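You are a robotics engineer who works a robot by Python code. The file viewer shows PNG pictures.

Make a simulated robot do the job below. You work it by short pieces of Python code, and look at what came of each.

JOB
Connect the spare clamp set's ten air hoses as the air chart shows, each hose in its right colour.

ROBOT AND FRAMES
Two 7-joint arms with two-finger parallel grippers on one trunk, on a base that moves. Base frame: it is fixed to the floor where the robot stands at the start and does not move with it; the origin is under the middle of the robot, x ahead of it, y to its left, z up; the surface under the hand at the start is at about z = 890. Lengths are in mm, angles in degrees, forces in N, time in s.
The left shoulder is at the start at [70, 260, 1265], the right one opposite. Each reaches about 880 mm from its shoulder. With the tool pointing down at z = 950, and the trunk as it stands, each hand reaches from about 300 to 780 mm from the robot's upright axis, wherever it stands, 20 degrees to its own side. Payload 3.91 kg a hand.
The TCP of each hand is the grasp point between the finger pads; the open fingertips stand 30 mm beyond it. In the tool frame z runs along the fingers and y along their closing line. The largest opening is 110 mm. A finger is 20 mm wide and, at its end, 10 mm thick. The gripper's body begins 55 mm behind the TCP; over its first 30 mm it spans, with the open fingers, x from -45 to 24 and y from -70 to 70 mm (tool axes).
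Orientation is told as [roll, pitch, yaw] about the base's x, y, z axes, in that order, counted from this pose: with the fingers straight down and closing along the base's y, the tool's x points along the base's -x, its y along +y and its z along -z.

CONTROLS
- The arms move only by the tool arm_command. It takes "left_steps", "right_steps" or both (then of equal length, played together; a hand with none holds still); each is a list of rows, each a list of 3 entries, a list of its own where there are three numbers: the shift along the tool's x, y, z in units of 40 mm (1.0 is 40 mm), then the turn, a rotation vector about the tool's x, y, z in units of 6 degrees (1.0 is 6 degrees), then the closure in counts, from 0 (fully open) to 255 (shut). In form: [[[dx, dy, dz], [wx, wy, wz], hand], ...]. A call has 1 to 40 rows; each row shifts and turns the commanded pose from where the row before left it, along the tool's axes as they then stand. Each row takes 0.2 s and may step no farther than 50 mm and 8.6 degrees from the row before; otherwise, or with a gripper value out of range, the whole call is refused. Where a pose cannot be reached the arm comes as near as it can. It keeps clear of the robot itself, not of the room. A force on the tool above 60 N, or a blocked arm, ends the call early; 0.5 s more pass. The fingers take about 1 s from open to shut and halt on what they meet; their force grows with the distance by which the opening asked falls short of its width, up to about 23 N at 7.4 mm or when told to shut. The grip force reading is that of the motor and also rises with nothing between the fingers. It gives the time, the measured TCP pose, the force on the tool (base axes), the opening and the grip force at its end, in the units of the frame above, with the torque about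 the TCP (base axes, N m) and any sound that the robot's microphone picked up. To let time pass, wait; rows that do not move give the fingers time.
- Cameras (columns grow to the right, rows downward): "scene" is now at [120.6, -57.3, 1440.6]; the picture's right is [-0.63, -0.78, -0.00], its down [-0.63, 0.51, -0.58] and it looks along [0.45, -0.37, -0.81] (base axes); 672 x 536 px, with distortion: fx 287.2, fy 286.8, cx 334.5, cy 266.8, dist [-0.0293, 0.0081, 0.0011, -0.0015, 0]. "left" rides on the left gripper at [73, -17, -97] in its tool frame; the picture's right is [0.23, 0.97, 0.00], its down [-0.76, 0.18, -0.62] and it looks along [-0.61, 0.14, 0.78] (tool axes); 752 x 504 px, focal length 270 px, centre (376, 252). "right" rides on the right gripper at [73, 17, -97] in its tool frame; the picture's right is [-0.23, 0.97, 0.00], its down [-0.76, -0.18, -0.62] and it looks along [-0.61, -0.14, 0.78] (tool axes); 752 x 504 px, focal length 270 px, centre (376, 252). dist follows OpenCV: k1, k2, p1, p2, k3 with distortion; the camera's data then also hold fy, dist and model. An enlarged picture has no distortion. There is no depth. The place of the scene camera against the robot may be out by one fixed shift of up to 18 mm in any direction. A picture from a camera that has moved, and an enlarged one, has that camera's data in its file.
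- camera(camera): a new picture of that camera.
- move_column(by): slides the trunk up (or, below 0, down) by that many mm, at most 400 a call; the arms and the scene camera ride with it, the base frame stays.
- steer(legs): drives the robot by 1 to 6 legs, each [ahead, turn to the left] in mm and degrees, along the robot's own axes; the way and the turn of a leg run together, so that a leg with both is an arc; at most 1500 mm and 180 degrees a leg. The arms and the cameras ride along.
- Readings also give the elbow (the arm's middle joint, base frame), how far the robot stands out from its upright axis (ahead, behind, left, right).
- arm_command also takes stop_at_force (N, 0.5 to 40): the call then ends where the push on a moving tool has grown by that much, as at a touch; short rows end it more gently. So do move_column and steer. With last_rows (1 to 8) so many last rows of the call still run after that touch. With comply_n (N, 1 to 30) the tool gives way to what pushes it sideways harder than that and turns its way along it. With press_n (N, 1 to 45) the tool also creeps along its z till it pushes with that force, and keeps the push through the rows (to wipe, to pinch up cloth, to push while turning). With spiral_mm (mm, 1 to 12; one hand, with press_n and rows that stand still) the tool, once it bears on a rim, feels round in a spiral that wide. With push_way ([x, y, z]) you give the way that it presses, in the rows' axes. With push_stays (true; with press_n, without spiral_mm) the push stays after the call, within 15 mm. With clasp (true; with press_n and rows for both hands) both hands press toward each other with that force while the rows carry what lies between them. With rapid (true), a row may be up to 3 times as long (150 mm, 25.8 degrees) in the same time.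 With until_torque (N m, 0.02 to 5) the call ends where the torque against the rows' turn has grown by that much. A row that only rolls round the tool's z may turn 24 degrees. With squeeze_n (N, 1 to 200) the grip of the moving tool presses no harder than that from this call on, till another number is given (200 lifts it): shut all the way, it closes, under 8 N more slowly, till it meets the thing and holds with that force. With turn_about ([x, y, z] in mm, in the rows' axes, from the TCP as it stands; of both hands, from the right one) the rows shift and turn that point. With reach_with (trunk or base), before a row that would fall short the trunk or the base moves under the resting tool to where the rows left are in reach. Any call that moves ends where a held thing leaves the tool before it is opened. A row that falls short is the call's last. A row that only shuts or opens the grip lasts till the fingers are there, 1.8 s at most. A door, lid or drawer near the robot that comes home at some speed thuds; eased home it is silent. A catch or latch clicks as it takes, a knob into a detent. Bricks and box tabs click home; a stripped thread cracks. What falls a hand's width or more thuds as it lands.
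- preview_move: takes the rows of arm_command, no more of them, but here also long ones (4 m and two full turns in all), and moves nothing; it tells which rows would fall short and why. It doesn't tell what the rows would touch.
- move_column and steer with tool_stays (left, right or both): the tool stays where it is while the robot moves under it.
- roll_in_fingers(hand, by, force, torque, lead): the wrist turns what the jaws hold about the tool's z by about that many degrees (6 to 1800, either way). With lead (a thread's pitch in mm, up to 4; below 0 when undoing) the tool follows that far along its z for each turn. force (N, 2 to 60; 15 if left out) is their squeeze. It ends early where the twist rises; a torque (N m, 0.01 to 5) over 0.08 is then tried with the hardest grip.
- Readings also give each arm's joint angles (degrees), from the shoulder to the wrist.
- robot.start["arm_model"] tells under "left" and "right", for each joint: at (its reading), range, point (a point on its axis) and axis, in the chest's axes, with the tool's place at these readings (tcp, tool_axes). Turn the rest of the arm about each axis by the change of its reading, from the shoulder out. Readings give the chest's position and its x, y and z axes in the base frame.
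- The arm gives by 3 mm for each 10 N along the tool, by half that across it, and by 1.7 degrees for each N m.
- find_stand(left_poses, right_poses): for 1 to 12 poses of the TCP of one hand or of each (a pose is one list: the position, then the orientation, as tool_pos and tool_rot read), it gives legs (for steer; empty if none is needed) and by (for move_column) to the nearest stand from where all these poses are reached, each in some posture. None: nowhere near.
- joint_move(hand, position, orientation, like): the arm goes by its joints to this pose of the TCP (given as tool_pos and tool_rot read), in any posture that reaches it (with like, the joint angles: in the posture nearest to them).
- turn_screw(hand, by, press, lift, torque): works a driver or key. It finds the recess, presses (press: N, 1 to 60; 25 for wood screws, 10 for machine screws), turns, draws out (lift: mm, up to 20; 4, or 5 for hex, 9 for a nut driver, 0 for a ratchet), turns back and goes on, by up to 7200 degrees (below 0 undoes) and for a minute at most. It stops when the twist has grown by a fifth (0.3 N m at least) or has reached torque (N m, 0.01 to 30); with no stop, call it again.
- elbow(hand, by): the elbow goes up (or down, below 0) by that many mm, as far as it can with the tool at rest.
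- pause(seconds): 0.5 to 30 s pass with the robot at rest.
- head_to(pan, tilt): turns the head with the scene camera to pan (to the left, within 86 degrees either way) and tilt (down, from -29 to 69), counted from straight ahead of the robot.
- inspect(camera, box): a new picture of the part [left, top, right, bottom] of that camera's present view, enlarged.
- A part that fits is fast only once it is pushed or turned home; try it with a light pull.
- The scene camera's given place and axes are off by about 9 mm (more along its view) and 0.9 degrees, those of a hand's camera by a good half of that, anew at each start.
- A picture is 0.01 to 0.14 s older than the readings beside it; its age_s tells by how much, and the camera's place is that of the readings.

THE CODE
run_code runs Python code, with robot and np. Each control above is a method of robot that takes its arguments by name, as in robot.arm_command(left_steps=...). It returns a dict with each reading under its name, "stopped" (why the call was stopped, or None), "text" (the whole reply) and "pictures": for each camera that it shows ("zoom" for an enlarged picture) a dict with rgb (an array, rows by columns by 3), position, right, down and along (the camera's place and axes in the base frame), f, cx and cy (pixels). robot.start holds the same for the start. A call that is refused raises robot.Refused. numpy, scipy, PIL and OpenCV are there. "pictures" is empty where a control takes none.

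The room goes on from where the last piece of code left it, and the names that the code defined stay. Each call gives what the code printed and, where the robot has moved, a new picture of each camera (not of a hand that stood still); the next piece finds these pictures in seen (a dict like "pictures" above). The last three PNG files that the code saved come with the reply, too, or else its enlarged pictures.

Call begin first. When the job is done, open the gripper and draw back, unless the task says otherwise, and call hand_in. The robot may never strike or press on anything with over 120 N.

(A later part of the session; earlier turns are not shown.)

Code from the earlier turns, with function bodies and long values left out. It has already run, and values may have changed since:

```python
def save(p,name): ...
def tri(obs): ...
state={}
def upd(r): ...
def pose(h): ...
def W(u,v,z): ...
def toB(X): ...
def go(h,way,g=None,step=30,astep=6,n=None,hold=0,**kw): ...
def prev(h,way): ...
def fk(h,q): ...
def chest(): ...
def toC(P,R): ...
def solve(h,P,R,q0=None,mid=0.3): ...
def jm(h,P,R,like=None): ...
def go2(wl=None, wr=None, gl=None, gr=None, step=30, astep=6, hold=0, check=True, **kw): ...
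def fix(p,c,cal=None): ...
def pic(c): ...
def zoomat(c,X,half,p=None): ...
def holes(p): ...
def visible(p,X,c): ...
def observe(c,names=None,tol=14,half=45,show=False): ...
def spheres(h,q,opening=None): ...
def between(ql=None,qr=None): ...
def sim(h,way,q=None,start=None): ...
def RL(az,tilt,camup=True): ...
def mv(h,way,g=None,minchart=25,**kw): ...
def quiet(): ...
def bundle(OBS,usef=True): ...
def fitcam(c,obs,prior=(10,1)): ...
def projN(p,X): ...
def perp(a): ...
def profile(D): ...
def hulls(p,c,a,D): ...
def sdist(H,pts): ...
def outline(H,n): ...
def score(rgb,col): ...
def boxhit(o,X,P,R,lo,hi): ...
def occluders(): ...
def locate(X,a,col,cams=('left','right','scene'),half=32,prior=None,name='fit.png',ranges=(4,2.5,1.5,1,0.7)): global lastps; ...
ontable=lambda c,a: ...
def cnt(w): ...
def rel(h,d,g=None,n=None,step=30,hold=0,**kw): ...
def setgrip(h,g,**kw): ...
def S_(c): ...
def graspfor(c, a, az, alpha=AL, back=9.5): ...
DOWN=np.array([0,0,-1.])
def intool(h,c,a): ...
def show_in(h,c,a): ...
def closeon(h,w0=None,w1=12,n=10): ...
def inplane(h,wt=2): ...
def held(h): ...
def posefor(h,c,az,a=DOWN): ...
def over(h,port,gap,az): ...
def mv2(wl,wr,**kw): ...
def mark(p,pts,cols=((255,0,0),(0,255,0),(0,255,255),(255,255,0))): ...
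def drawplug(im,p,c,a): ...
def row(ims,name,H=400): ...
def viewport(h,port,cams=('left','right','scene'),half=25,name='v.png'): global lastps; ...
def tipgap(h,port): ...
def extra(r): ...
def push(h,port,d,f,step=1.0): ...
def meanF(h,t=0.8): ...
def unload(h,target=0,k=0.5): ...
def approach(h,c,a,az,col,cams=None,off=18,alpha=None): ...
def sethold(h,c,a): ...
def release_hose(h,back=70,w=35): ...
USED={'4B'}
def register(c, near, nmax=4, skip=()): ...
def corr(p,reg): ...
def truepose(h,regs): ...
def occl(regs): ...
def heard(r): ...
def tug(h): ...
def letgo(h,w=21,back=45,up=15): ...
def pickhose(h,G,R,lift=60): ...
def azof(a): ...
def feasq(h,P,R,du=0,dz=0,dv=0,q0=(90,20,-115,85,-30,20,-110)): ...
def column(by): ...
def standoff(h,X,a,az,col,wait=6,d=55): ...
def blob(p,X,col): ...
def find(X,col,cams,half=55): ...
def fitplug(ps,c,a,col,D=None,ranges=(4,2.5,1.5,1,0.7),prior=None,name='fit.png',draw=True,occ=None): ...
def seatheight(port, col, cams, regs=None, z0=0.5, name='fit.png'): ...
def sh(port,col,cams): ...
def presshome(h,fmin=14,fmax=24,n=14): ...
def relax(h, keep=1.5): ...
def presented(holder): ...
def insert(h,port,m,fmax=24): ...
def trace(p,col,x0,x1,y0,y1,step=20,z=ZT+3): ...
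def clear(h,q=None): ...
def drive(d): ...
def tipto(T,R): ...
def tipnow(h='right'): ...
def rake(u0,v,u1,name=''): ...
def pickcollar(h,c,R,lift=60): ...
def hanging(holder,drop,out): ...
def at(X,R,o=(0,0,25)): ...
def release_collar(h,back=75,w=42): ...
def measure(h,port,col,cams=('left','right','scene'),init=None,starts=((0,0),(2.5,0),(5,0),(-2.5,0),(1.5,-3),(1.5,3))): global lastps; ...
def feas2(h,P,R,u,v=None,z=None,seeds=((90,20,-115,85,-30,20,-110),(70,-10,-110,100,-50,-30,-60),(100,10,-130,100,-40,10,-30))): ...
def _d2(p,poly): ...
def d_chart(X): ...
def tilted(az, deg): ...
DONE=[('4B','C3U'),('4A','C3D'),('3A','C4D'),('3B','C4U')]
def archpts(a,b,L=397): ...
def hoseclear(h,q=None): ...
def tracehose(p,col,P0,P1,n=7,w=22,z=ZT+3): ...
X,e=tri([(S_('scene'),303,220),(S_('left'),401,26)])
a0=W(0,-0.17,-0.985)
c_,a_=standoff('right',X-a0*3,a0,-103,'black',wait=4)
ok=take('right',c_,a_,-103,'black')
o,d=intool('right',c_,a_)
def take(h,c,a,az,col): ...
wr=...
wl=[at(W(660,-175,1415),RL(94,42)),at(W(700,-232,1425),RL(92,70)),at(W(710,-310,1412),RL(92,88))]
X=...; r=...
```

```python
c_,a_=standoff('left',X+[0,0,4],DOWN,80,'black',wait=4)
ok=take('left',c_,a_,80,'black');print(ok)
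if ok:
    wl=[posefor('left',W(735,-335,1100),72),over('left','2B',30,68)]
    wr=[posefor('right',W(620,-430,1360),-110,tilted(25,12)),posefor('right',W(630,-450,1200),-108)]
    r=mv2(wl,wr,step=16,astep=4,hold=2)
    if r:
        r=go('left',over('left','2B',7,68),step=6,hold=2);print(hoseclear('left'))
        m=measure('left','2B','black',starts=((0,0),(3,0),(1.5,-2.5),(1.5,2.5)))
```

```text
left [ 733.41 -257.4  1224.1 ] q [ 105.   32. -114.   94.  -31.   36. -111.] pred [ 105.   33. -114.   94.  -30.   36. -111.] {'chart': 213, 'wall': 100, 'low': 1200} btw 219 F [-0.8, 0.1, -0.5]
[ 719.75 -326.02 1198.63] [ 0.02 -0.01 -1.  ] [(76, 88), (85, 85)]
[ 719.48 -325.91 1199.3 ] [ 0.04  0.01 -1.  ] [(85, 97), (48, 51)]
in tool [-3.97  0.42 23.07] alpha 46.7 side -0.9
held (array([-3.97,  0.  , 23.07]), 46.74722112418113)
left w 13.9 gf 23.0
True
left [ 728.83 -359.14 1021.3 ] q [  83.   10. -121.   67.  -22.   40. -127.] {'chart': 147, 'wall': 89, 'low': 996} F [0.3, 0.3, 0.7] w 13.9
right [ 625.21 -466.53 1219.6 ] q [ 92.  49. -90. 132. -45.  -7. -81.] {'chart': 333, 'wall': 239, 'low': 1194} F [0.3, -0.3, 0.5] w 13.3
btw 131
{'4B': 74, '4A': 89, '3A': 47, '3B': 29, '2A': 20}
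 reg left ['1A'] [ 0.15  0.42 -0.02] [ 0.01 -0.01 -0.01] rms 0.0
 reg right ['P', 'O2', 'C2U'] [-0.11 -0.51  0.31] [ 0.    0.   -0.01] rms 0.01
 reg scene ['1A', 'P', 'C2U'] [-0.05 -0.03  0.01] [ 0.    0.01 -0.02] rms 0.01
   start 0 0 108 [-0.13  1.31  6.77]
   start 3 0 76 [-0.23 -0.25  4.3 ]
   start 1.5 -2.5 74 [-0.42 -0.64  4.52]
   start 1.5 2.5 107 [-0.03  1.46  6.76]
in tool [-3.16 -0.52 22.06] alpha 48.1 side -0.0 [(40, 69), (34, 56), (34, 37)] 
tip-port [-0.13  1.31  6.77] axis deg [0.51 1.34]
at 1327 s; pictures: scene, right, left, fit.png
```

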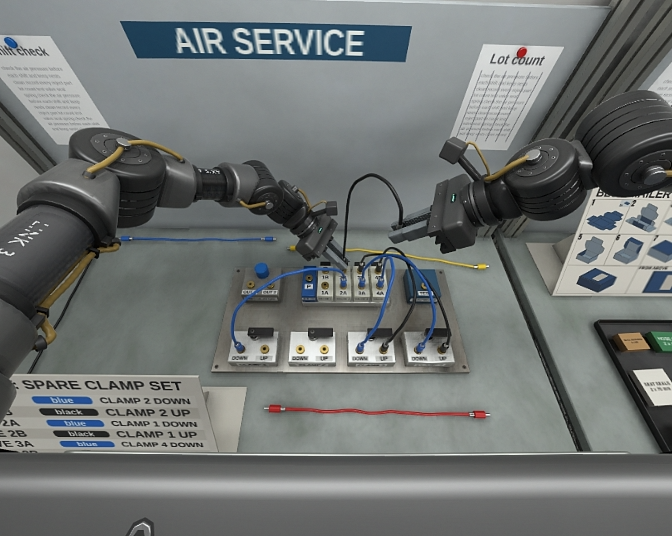

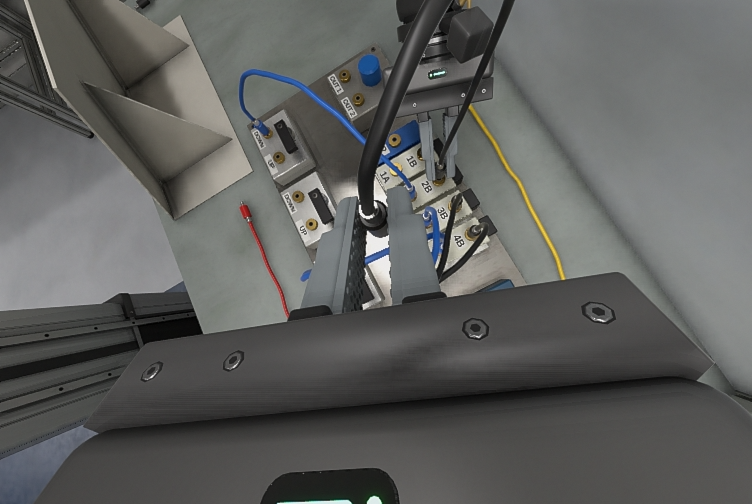

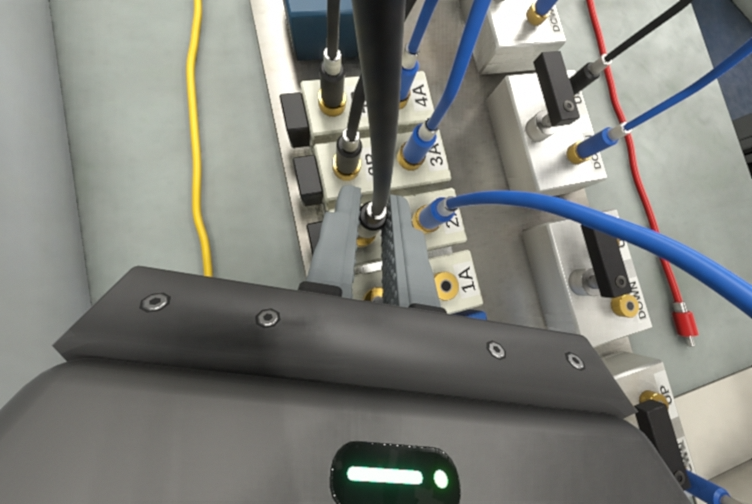

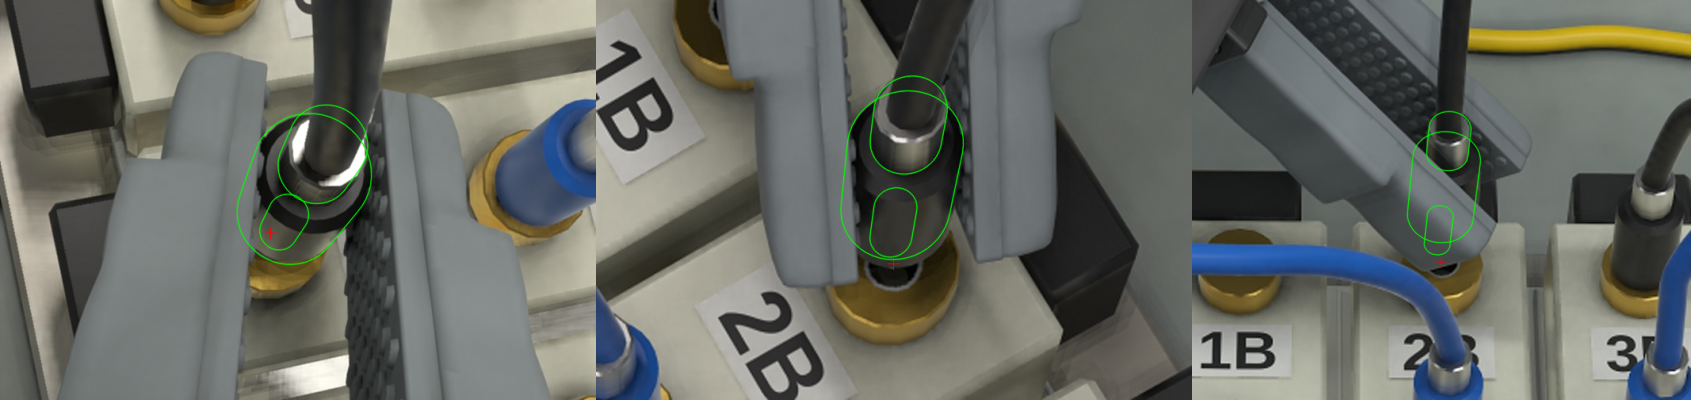

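```python
m['tip']=m['tip']+W(-0.4,-1.0,0)
ok=insert('left','2B',m);print(ok)
if ok:
    USED.add('2B');letgo('left',w=24)
    r=mv('left',[(W(770,-240,1110),RL(68,46)),(W(730,-60,1160),RL(65,48))],g=cnt(55),step=15)
    print('2B',sh('2B','black',['right','scene']))
    for az in(-120,-130,-140):
        w=[posefor('right',W(570,-350,1180),-114),posefor('right',W(520,-260,1080),az),over('right','C1U',30,az),over('right','C1U',-12,az)]
        q,e,mn=sim('right',w);print(az,prev('right',w)[:80],q,e,mn,hoseclear('right',q))
```

```text
depth:force ['0.1:1.1', '0.6:3.4', '4.9:3.9', '5.9:7.4', '5.8:9.7', '9.9:8.8', '9.7:9.2 snap', '9.8:13.9', '9.9:17.7']
  rest [-0.02 -0.62  0.7 ]
True
left w 24.2 []
left [ 726.64  -61.52 1160.7 ] q [ 107.   39. -139.   77.  -28.   65. -145.] pred [ 107.   38. -139.   76.  -28.   66. -146.] {'chart': 213, 'wall': 90, 'low': 1135} btw 365 F [-0.4, 0.1, -0.9]
2B (np.float64(0.18), [(65, 94), (51, 88)])
-120 every row is in reach [  60.    2. -117.  107.  -10.  -56.  -92.] 0.1 {'chart': 61, 'wall': 245, 'low': 936, 'other': 207} {'4B': 24, '4A': 10, '3A': 13, '3B': 51, '2A': 32}
-130 every row is in reach [  77.  -18. -136.  106.  -21.  -63.  -42.] 0.2 {'chart': 47, 'wall': 243, 'low': 936, 'other': 211} {'4B': 93, '4A': 60, '3A': 94, '3B': 142, '2A': 36}
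-140 right hand would fall short: row 2, 3 (row 2: joint 2, 5 at its end (1 is at the [  74.  -23. -130.  103.  -51.  -67.  -12.] 5.3 {'chart': 33, 'wall': 244, 'low': 936, 'other': 191} {'4B': 114, '4A': 84, '3A': 111, '3B': 154, '2A': 33}
at 1356 s; pictures: scene, left, fit.png
```

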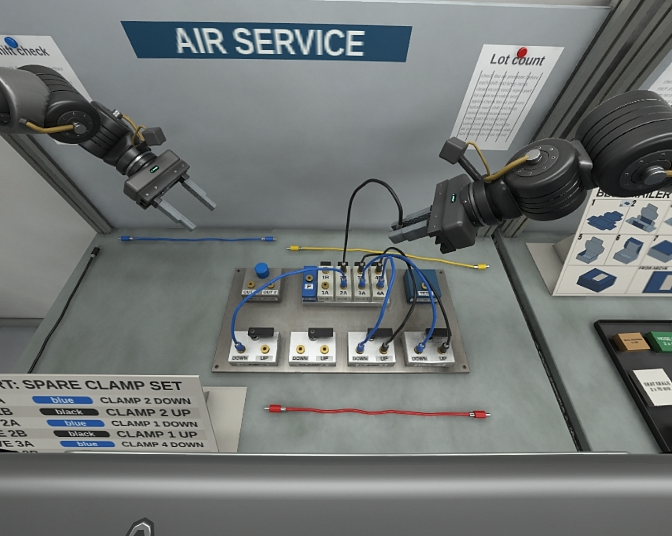

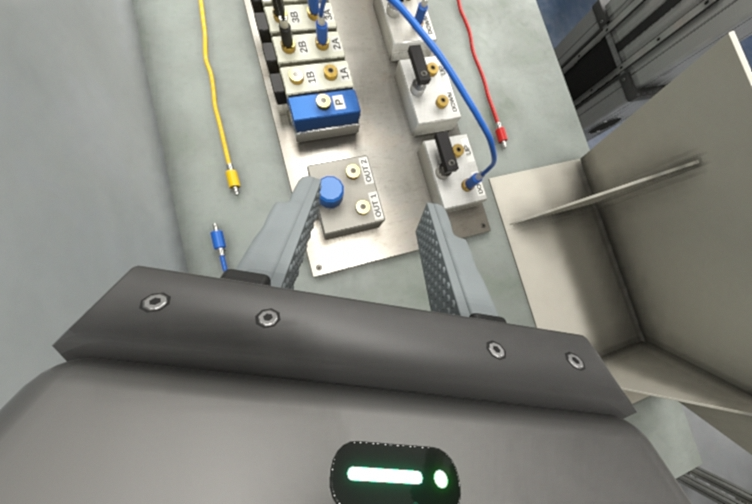

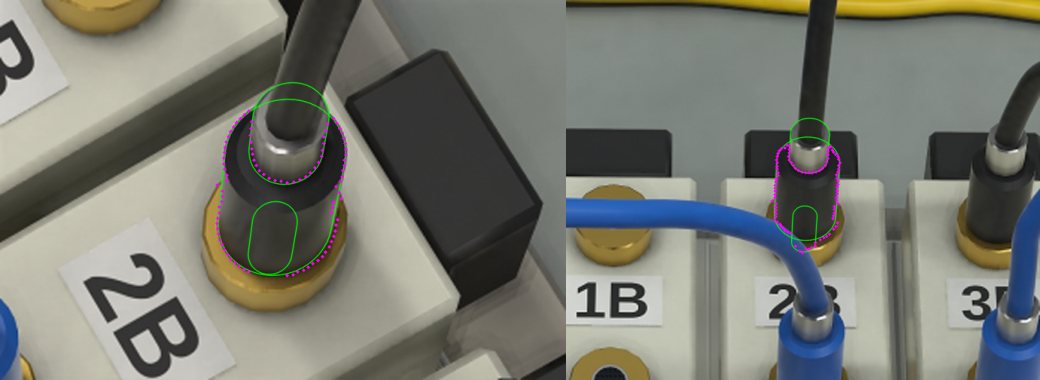

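```python
az=-117
r=mv('right',[posefor('right',W(575,-360,1185),-113),posefor('right',W(525,-260,1085),az),over('right','C1U',30,az)],step=11,astep=3,hold=2,minchart=18)
if r:
    print(hoseclear('right'),meanF('right'))
    r=go('right',over('right','C1U',7,az),step=5,hold=2,stop_at_force=4)
    r=mv('left',[(W(640,-60,1070),RL(58,52))],step=15,hold=2)
    m=measure('right','C1U','black',starts=((0,0),(3,0),(1.5,-2.5),(1.5,2.5)))
```

```text
right [ 514.47 -207.9  1002.9 ] q [  62.    3. -108.  112.  -24.  -57.  -86.] pred [  60.    3. -107.  112.  -25.  -57.  -87.] {'chart': 65, 'wall': 292, 'low': 978} btw 208 F [0.8, -0.4, -0.4]
{'4B': 43, '4A': 27, '3A': 32, '3B': 68, '2A': 34} [-0.18  0.05 -0.17]
left [ 641.03  -60.3  1069.8 ] q [  99.   43. -141.   87.  -26.   59. -156.] pred [  99.   42. -143.   87.  -23.   59. -154.] {'chart': 167, 'wall': 155, 'low': 1047} btw 163 F [0.6, 0.0, 0.7]
 reg left ['C2D', 'C2U', 'O2', 'P'] [ 0.12  0.16 -0.02] [-0.04 -0.   -0.  ] rms 0.02
 reg right ['O2'] [ 0.46 -0.44  0.36] [-0.02 -0.02 -0.02] rms 0.0
 reg scene ['O1', 'P', '1A'] [-0.06 -0.04  0.03] [-0.01  0.01  0.01] rms 0.0
   start 0 0 101 [-1.    0.69  7.15]
   start 3 0 69 [-1.89  0.12  2.62]
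   start 1.5 -2.5 59 [-1.17  0.76  5.99]
   start 1.5 2.5 104 [-1.05  0.59  7.16]
in tool [-2.59 -0.73 22.5 ] alpha 45.2 side 0.2 [(32, 36), (45, 64), (27, 48)] 
tip-port [-1.05  0.59  7.16] axis deg [0.67 0.67]
at 1369 s; pictures: scene, right, left, fit.png
```

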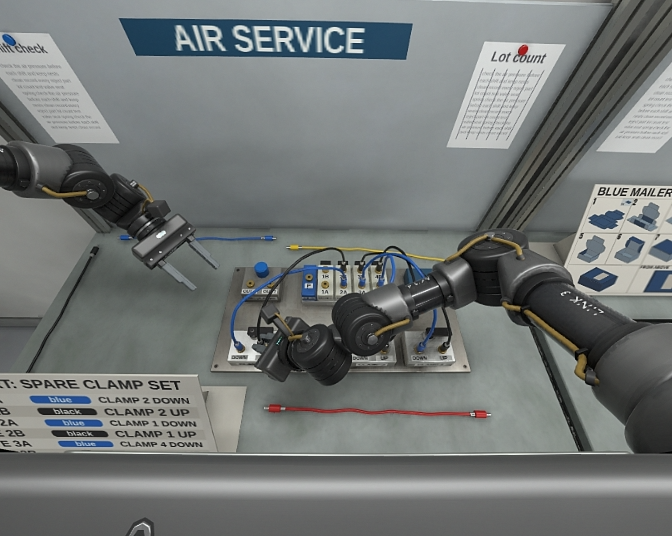

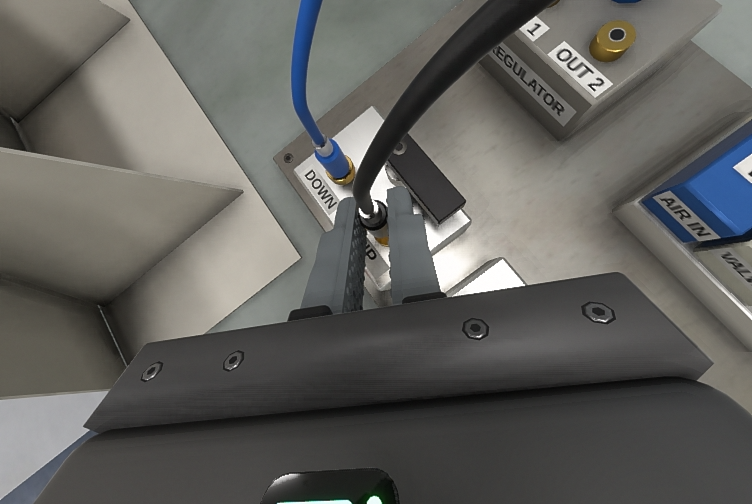

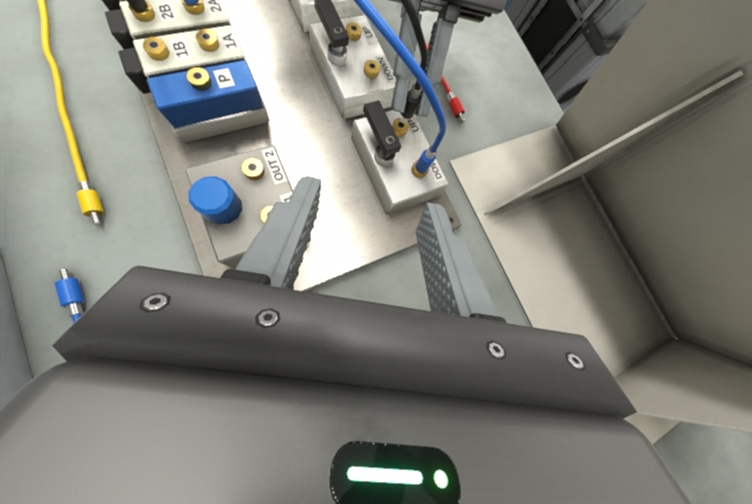

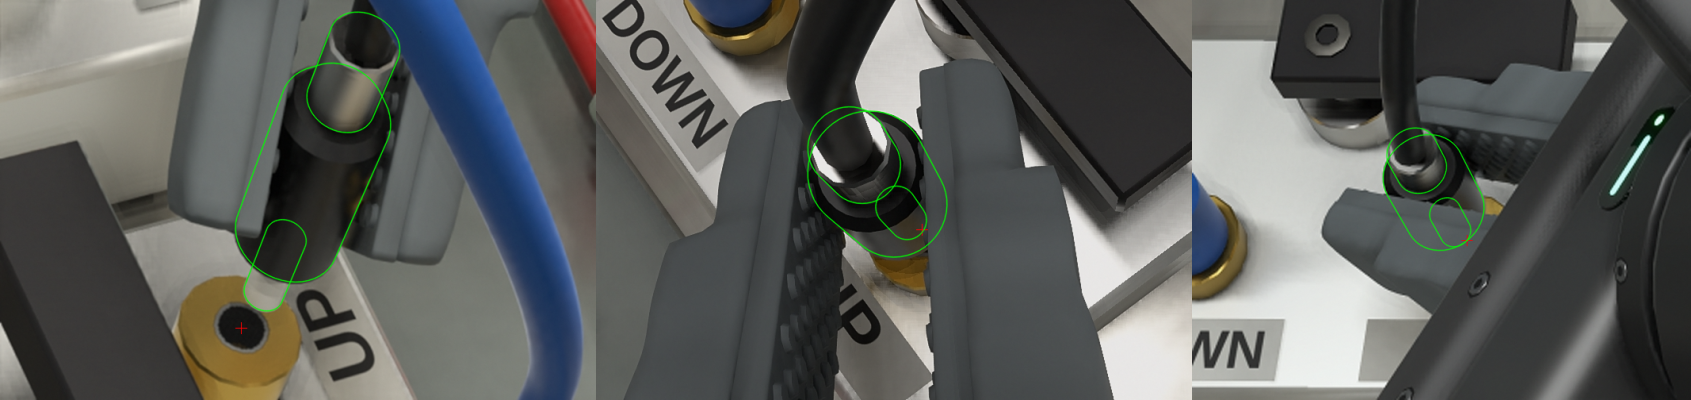

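```python
ok=insert('right','C1U',m);print(ok)
if ok:
    USED.add('C1U');DONE.append(('2B','C1U'))
    letgo('right',w=19,up=10)
    print('C1U',sh('C1U','black',['left','scene']))
    r=mv('right',[(W(495,-290,1130),RL(-117,46)),(W(580,-420,1240),RL(-110,48))],step=15,minchart=18)
    r=mv('left',[(W(690,40,1150),RL(75,40))],g=cnt(25))
```

```text
depth:force ['1.4:0.9', '1.9:3.1', '3.7:3.7', '6.0:5.4', '5.2:8.6', '7.1:11.1', '10.2:8.4 snap', '11.4:11.7', '11.6:16.6']
  rest [0.58 2.28 0.05]
True
right w 18.2 []
C1U (np.float64(0.32), [(72, 86), (49, 68)])
right [ 580.17 -420.79 1240.1 ] q [ 118.   36. -126.  141.  -17.  -19.  -70.] pred [ 115.   38. -119.  141.  -23.  -19.  -68.] {'chart': 274, 'wall': 287, 'low': 1217} btw 342 F [-0.7, 0.2, -0.1]
left [ 692.51   38.73 1150.7 ] q [ 110.   52. -136.   82.  -47.   55. -157.] pred [ 115.   51. -146.   84.  -35.   56. -150.] {'chart': 200, 'wall': 137, 'low': 1125} btw 379 F [-0.1, -0.3, 1.1]
at 1400 s; pictures: scene, right, left, fit.png
```

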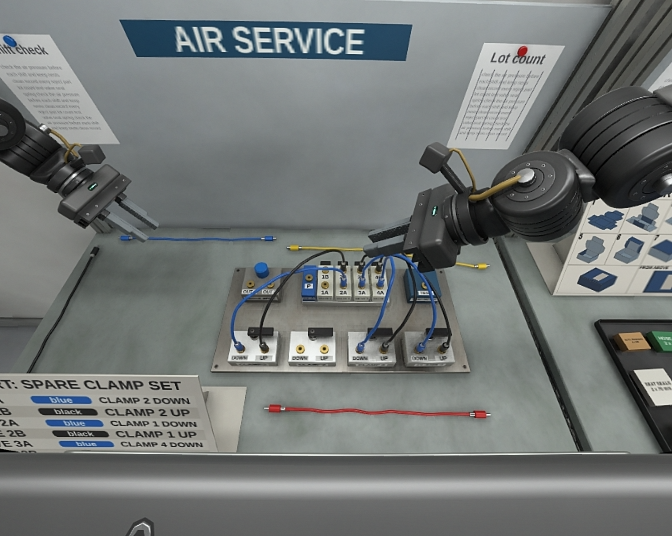

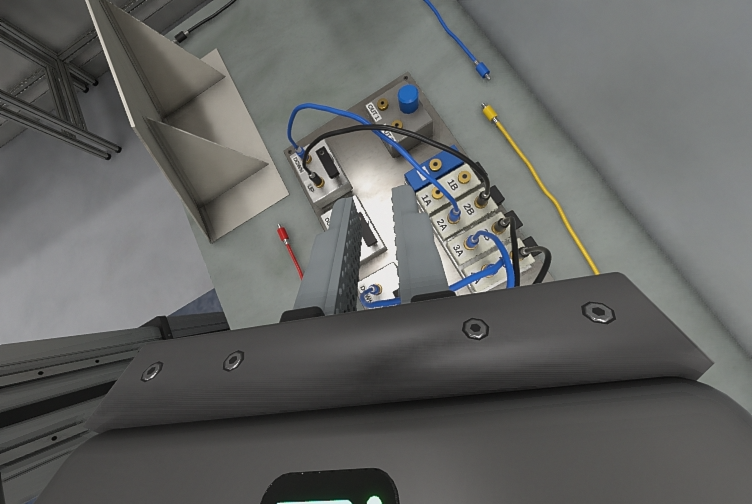

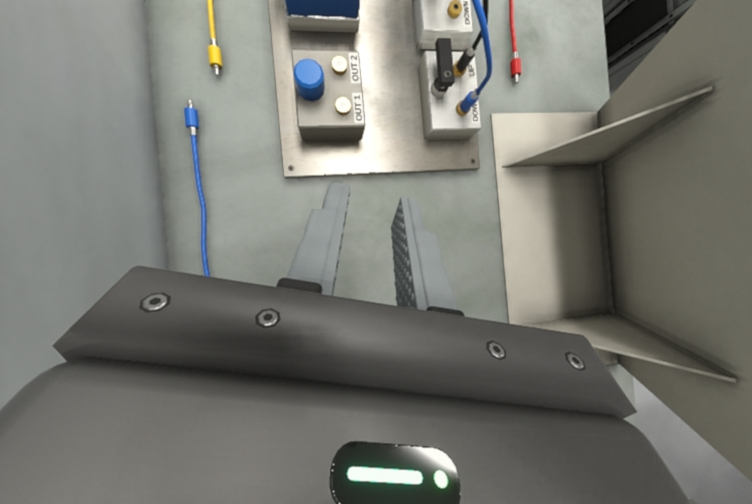

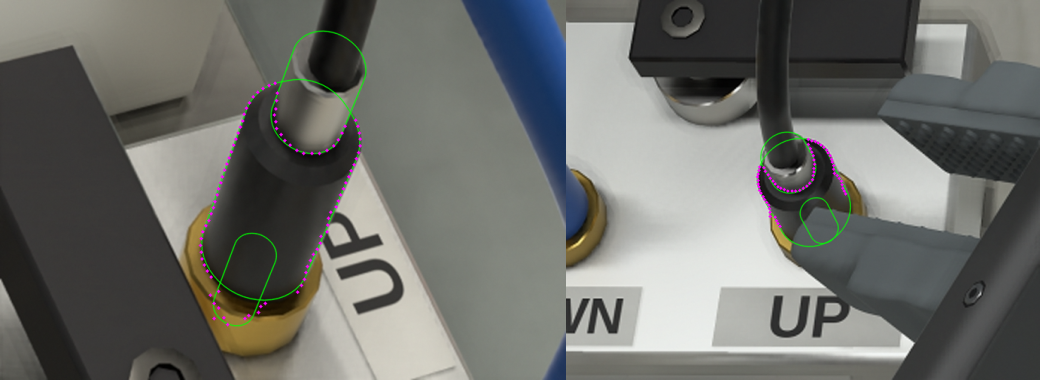

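```python
import inspect as _i
p=pic('scene'); save(p['rgb'],'s.png') if False else None
print(pose('left'),pose('right'))
from PIL import Image
Image.fromarray(p['rgb']).resize((1344,1072),Image.LANCZOS).save('s.png')
```

```text
(array([ 659.1, -216. , 1150.7]), array([[-0.45, -0.8 , -0.39],
       [-0.61,  0.6 , -0.52],
       [ 0.65,  0.  , -0.76]])) (array([ 387. , -603.2, 1240. ]), array([[ 0.44,  0.75,  0.49],
       [ 0.5 , -0.66,  0.56],
       [ 0.74, -0.  , -0.67]]))
at 1400 s; pictures: s.png
```

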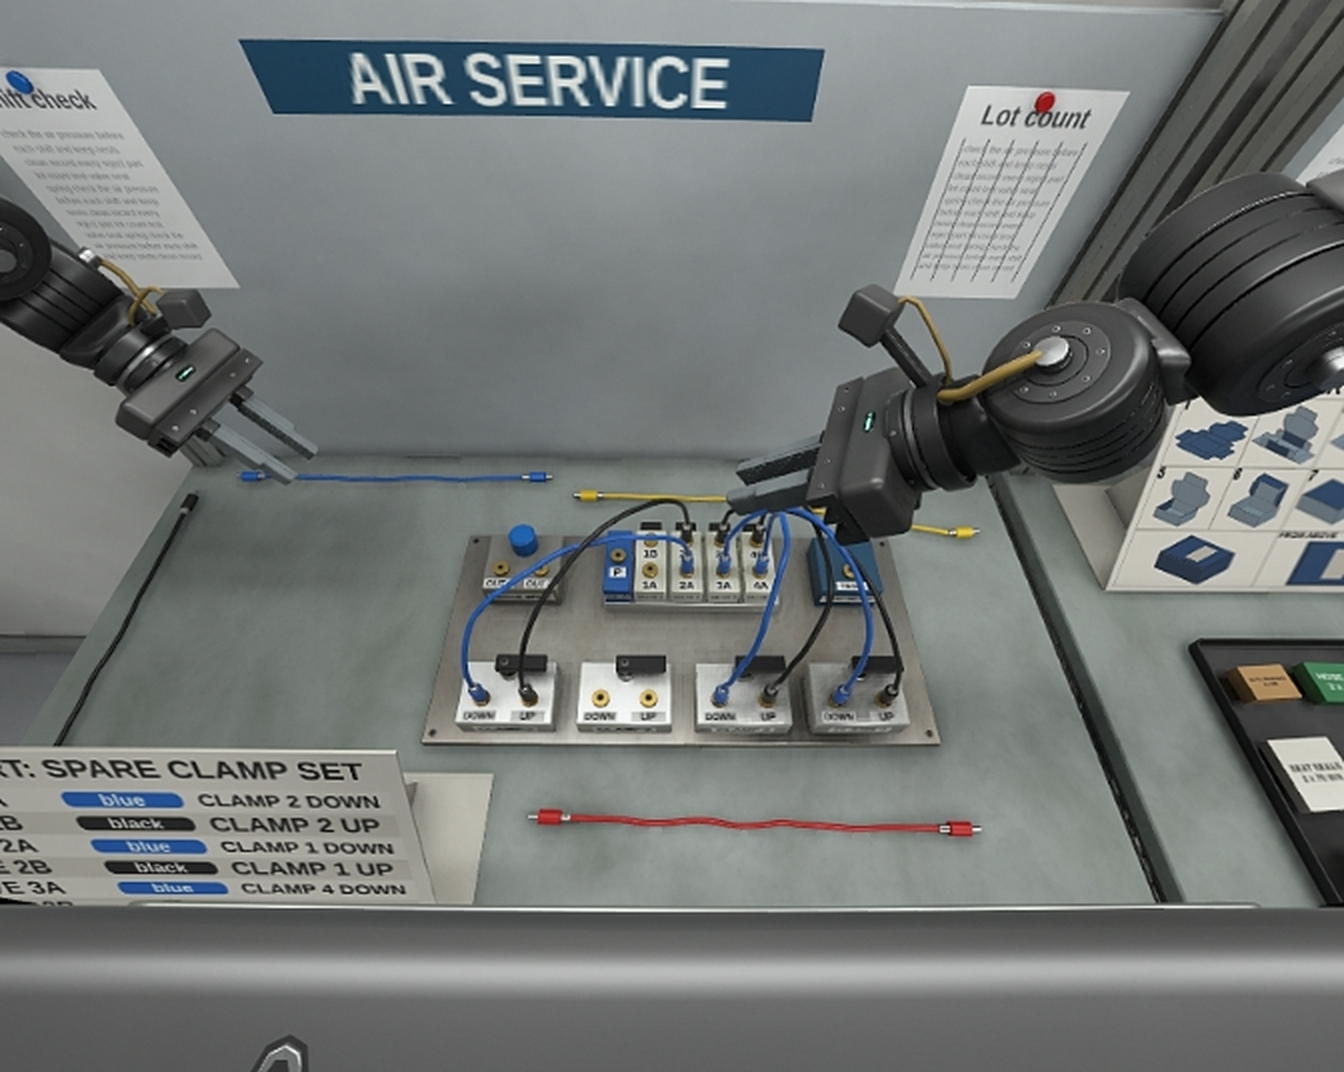

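```python
p=pic('scene')
z=zoomat('scene',W(877,72,882),260,p)
T=tracehose(z,'blue',W(877,260,882),W(877,-120,882),n=9)
print(np.round([toB(x) for x in T]))
Image.fromarray(z['rgb']).save('z.png')
print(toB(chest()[0]),np.round(state['left_joint angles']))
for az,ln in[(150,57),(150,45),(135,45),(165,45),(165,35),(135,55),(120,50)]:
    R=RL(az,ln)
    way=[tipto(W(850,72,1000),R),tipto(W(897,72,905),R),tipto(W(897,72,880),R),tipto(W(820,72,880),R)]
    print(az,ln,sim('left',way))
print(sim('left',[(W(820,72,1000),RL(90,0)),(W(820,72,910),RL(90,0))]))
```

```text
[[ 876.  260.  882.]
 [ 879.  213.  882.]
 [ 878.  165.  882.]
 [ 877.  118.  882.]
 [ 876.   70.  882.]
 [ 880.   23.  882.]
 [ 876.  -25.  882.]
 [ 880.  -73.  882.]
 [ 882. -120.  882.]]
[ 174.06 -348.12 1396.9 ] [ 110.   52. -136.   82.  -47.   55. -157.]
150 57 (array([  51.,   51., -101.,   61.,   13.,   14., -102.]), np.float64(0.2), {'chart': 6, 'wall': 8, 'low': 883, 'other': 377})
150 45 (array([  60.,   50., -107.,   65.,   -2.,    9., -100.]), np.float64(0.1), {'chart': 49, 'wall': 5, 'low': 883, 'other': 376})
135 45 (array([  50.,   30., -147.,    2.,   53.,   40.,  -48.]), np.float64(14.4), {'chart': -13, 'wall': 1, 'low': 879, 'other': 347})
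165 45 (array([  62.,   51., -110.,   73.,    0.,   -9.,  -88.]), np.float64(0.1), {'chart': 49, 'wall': 10, 'low': 883, 'other': 379})
165 35 (array([  68.,   48., -112.,   70.,  -15.,   -7.,  -83.]), np.float64(0.1), {'chart': 84, 'wall': 1, 'low': 883, 'other': 375})
135 55 (array([  46.,   31., -139.,    2.,   58.,   37.,  -51.]), np.float64(20.4), {'chart': -31, 'wall': 13, 'low': 883, 'other': 357})
120 50 (array([  58.,   37., -110.,   25.,    1.,   57., -116.]), np.float64(52.7), {'chart': 31, 'wall': 20, 'low': 883, 'other': 353})
(array([  76.,   18., -146.,   30.,  -38.,   38., -142.]), np.float64(0.2), {'chart': 113, 'wall': 28, 'low': 879, 'other': 334})
at 1400 s; pictures: z.png
```

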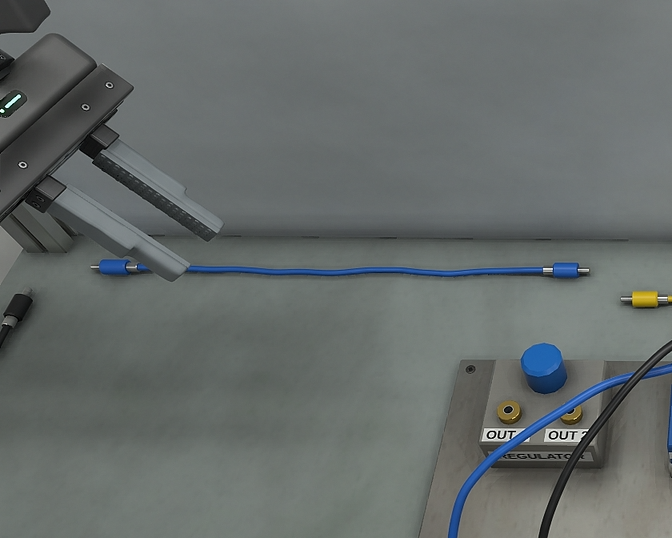

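```python
RkL=RL(168,47)
r=setgrip('left',255)
r=mv('left',[tipto(W(790,72,1060),RL(120,42)),tipto(W(860,72,980),RkL),tipto(W(894,72,915),RkL)],step=25,hold=2)
print(tipnow('left'))
z=zoomat('left',W(880,72,882),70);z2=zoomat('scene',W(880,72,882),70)
row([mark(z,[W(894,72,879),W(877,72,882),W(923,72,879)]),mark(z2,[W(894,72,879),W(877,72,882),W(923,72,879)])],'z.png')
```

```text
left [878.2   77.05 943.4 ] q [  64.   45. -104.   62.   -6.   -6.  -87.] pred [  65.   44. -105.   61.   -6.   -6.  -86.] {'chart': 70, 'wall': 20, 'low': 918} btw 379 F [0.0, 0.0, -0.2]
[893.37  73.95 915.29]
at 1406 s; pictures: scene, left, z.png
```

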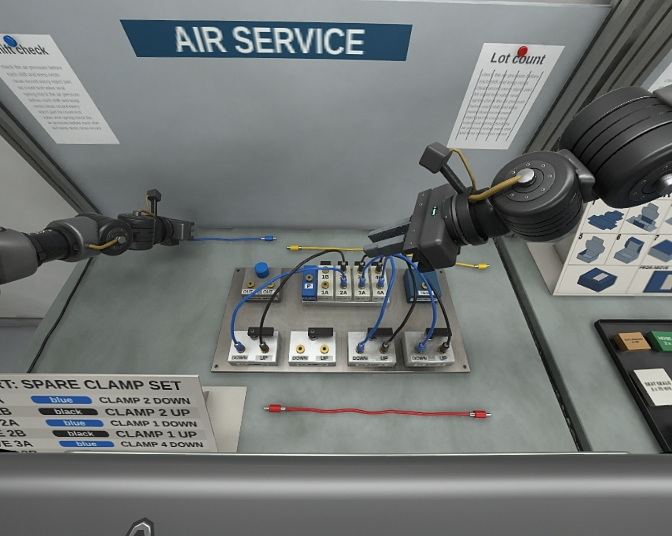

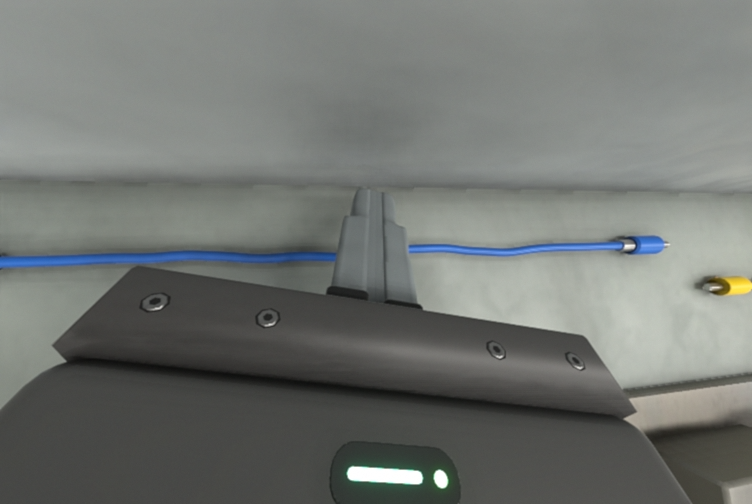

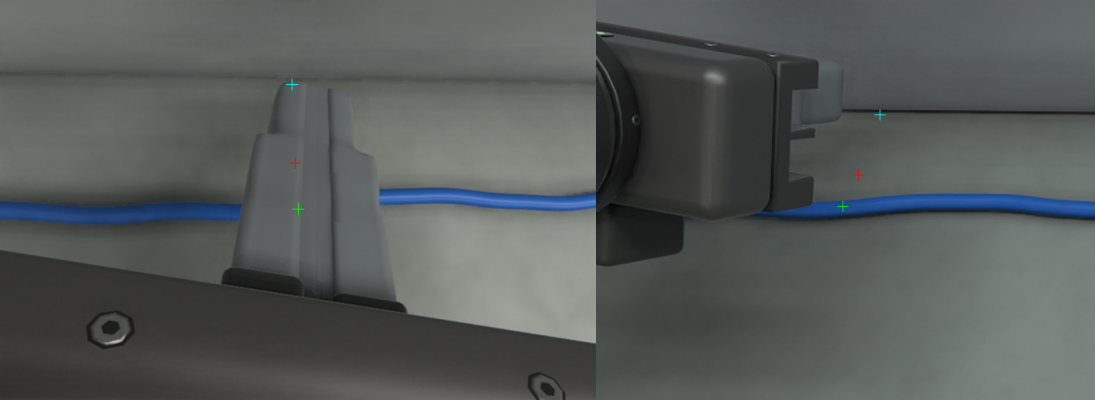

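```python
h='left'
r=go(h,tipto(W(894,72,888),RkL),step=5,hold=1,stop_at_force=4)
r=rel(h,[0,0,-12],step=1,stop_at_force=2.5);print('touch',tipnow(h),r[h+'_wrist_force'])
r=rel(h,[0,0,1.0]);print(tipnow(h))
r=rel(h,W(-35,0,0),step=2.5,stop_at_force=7);print(tipnow(h),toB(meanF(h)))
z=zoomat('left',W(860,72,882),90);z2=zoomat('scene',W(860,72,882),240)
row([z['rgb'],z2['rgb']],'z.png')
```

```text
STOPPED stopped in row 10 (left hand): the force on the tool changed by as much as was asked; the commanded pose now lies on the row's line, as far along as the tool got
touch [893.17  71.36 879.91] [0.9, -0.3, -0.3]
[893.29  71.67 880.41]
[857.41  72.62 880.51] [ 0.74 -0.35  1.31]
at 1414 s; pictures: scene, left, z.png
```

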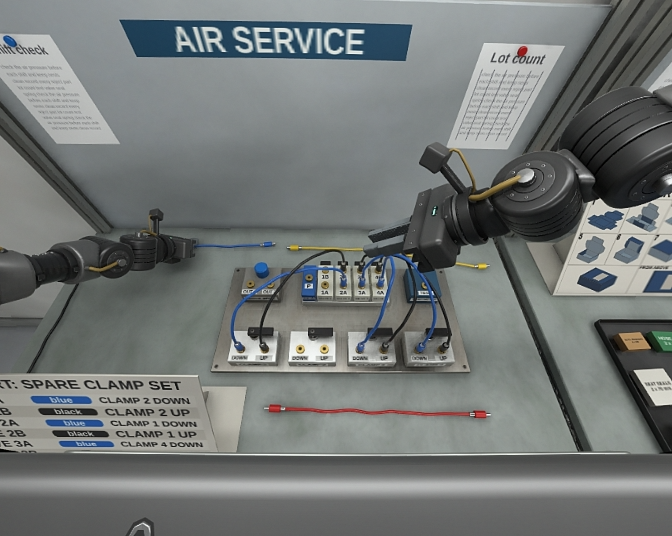

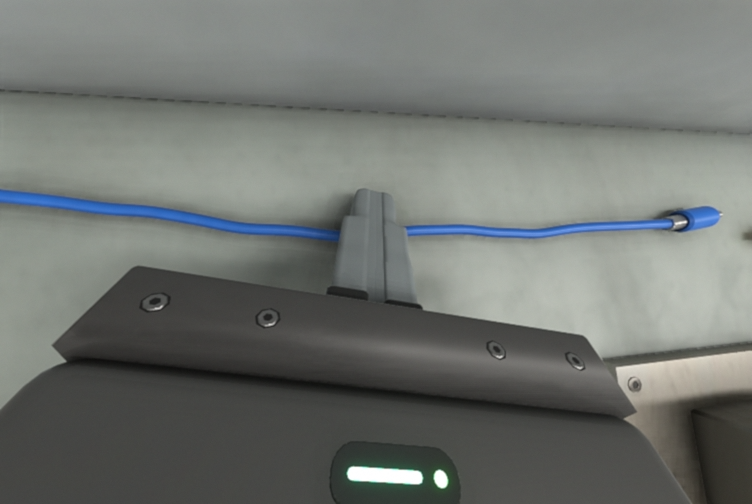

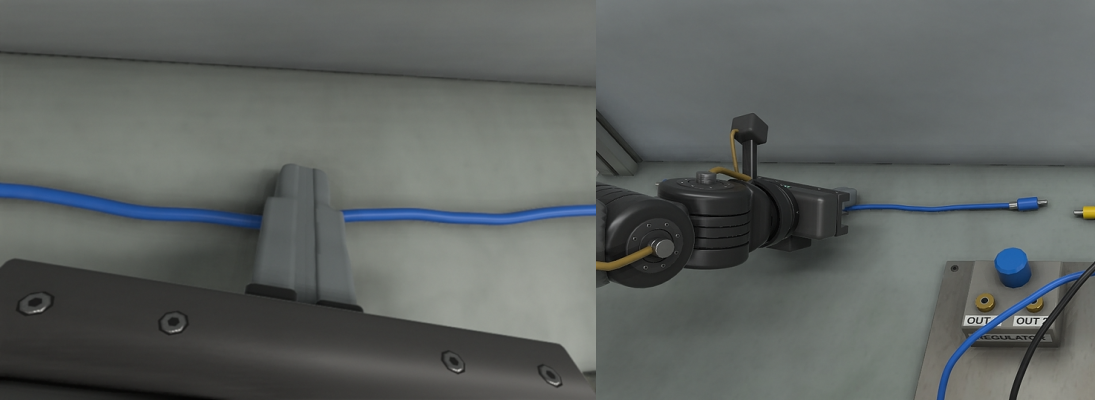

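```python
r=rel(h,W(-40,0,0.3),step=2.5,stop_at_force=7);print(tipnow(h),toB(meanF(h)),clear(h))
r=rel(h,W(4,0,25),step=6)
r=mv(h,[(W(810,75,975),RL(140,30)),(W(812,72,975),RL(90,0))],g=cnt(25),hold=2)
z=zoomat('left',W(812,72,882),120);z2=zoomat('scene',W(820,72,882),240)
for p in(z,z2):print(np.round([toB(x) for x in tracehose(p,'blue',W(812,132,882),W(812,12,882),n=7,w=30)]))
row([z['rgb'],z2['rgb']],'z.png')
```

```text
[817.51  71.93 880.84] [1.45 0.15 3.26] {'chart': 31, 'wall': 95, 'low': 885}
left [811.54  71.51 974.  ] q [  86.   26. -135.   48.  -50.   27. -147.] pred [  88.   26. -140.   49.  -46.   29. -144.] {'chart': 157, 'wall': 37, 'low': 944} btw 364 F [-0.1, -0.3, -0.2]
[[812. 132. 882.]
 [812. 112. 882.]
 [811.  92. 882.]
 [810.  72. 882.]
 [813.  52. 882.]
 [813.  32. 882.]
 [813.  12. 882.]]
[[813. 132. 882.]
 [813. 112. 882.]
 [811.  92. 882.]
 [811.  72. 882.]
 [813.  52. 882.]
 [814.  32. 882.]
 [814.  12. 882.]]
at 1425 s; pictures: scene, left, z.png
```

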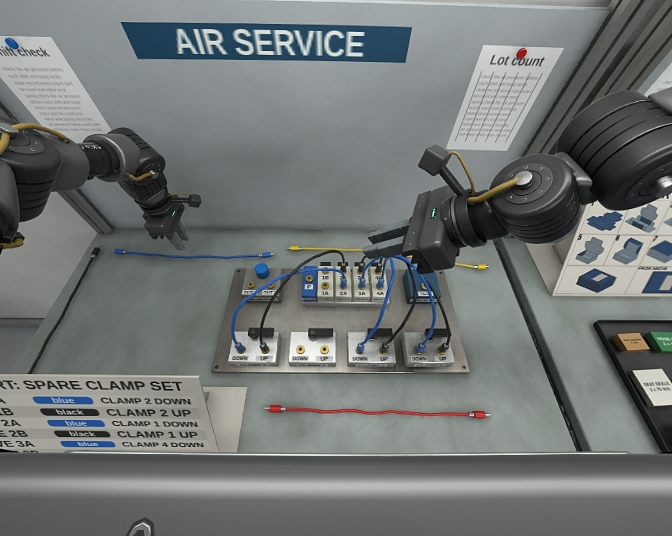

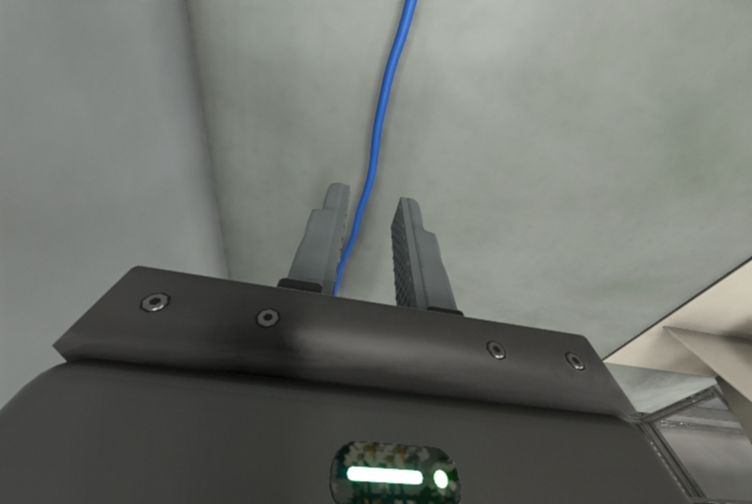

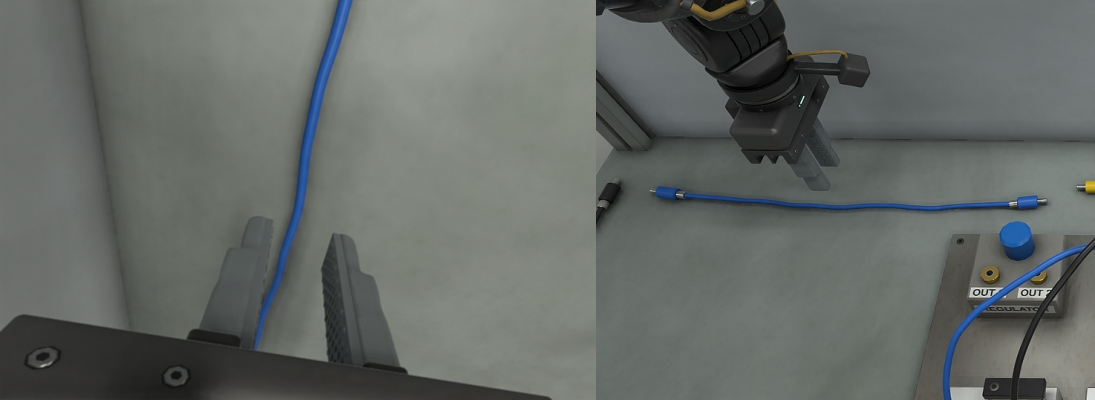

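```python
ok=pickhose('left',W(811,86,882),RL(90,0));print(ok)
if ok:
    r=mv('left',[at(W(790,86,1060),RL(90,0)),at(W(720,70,1260),RL(92,8)),at(W(660,0,1350),RL(94,12)),at(W(630,-170,1385),RL(95,15))],step=15,astep=3,hold=2)
    r=mv('right',[(W(600,-440,1250),RL(-105,50))],g=cnt(42),hold=1)
    upd(robot.pause(seconds=25));print(state['left_gripper_width'])
```

```text
STOPPED stopped in row 7 (left hand): the force on the tool changed by as much as was asked; the commanded pose now lies on the row's line, as far along as the tool got
touch z 909.8 [0.1, 0.1, 0.2]
w 5.3
w 5.3 []
True
left [ 629.79 -163.69 1410.1 ] q [ 139.   35. -109.  112.  -66.   42.  -91.] pred [ 136.   36. -104.  112.  -71.   41.  -91.] {'chart': 240, 'wall': 219, 'low': 1341} btw 246 F [-0.5, -0.2, 0.0]
right [ 598.97 -440.6  1250.8 ] q [ 117.   43. -125.  137.  -16.   -8.  -80.] pred [ 118.   43. -125.  136.  -16.   -8.  -80.] {'chart': 294, 'wall': 264, 'low': 1226} btw 258 F [-0.2, -0.3, 0.3]
5.3
at 1470 s; pictures: scene, right, left
```

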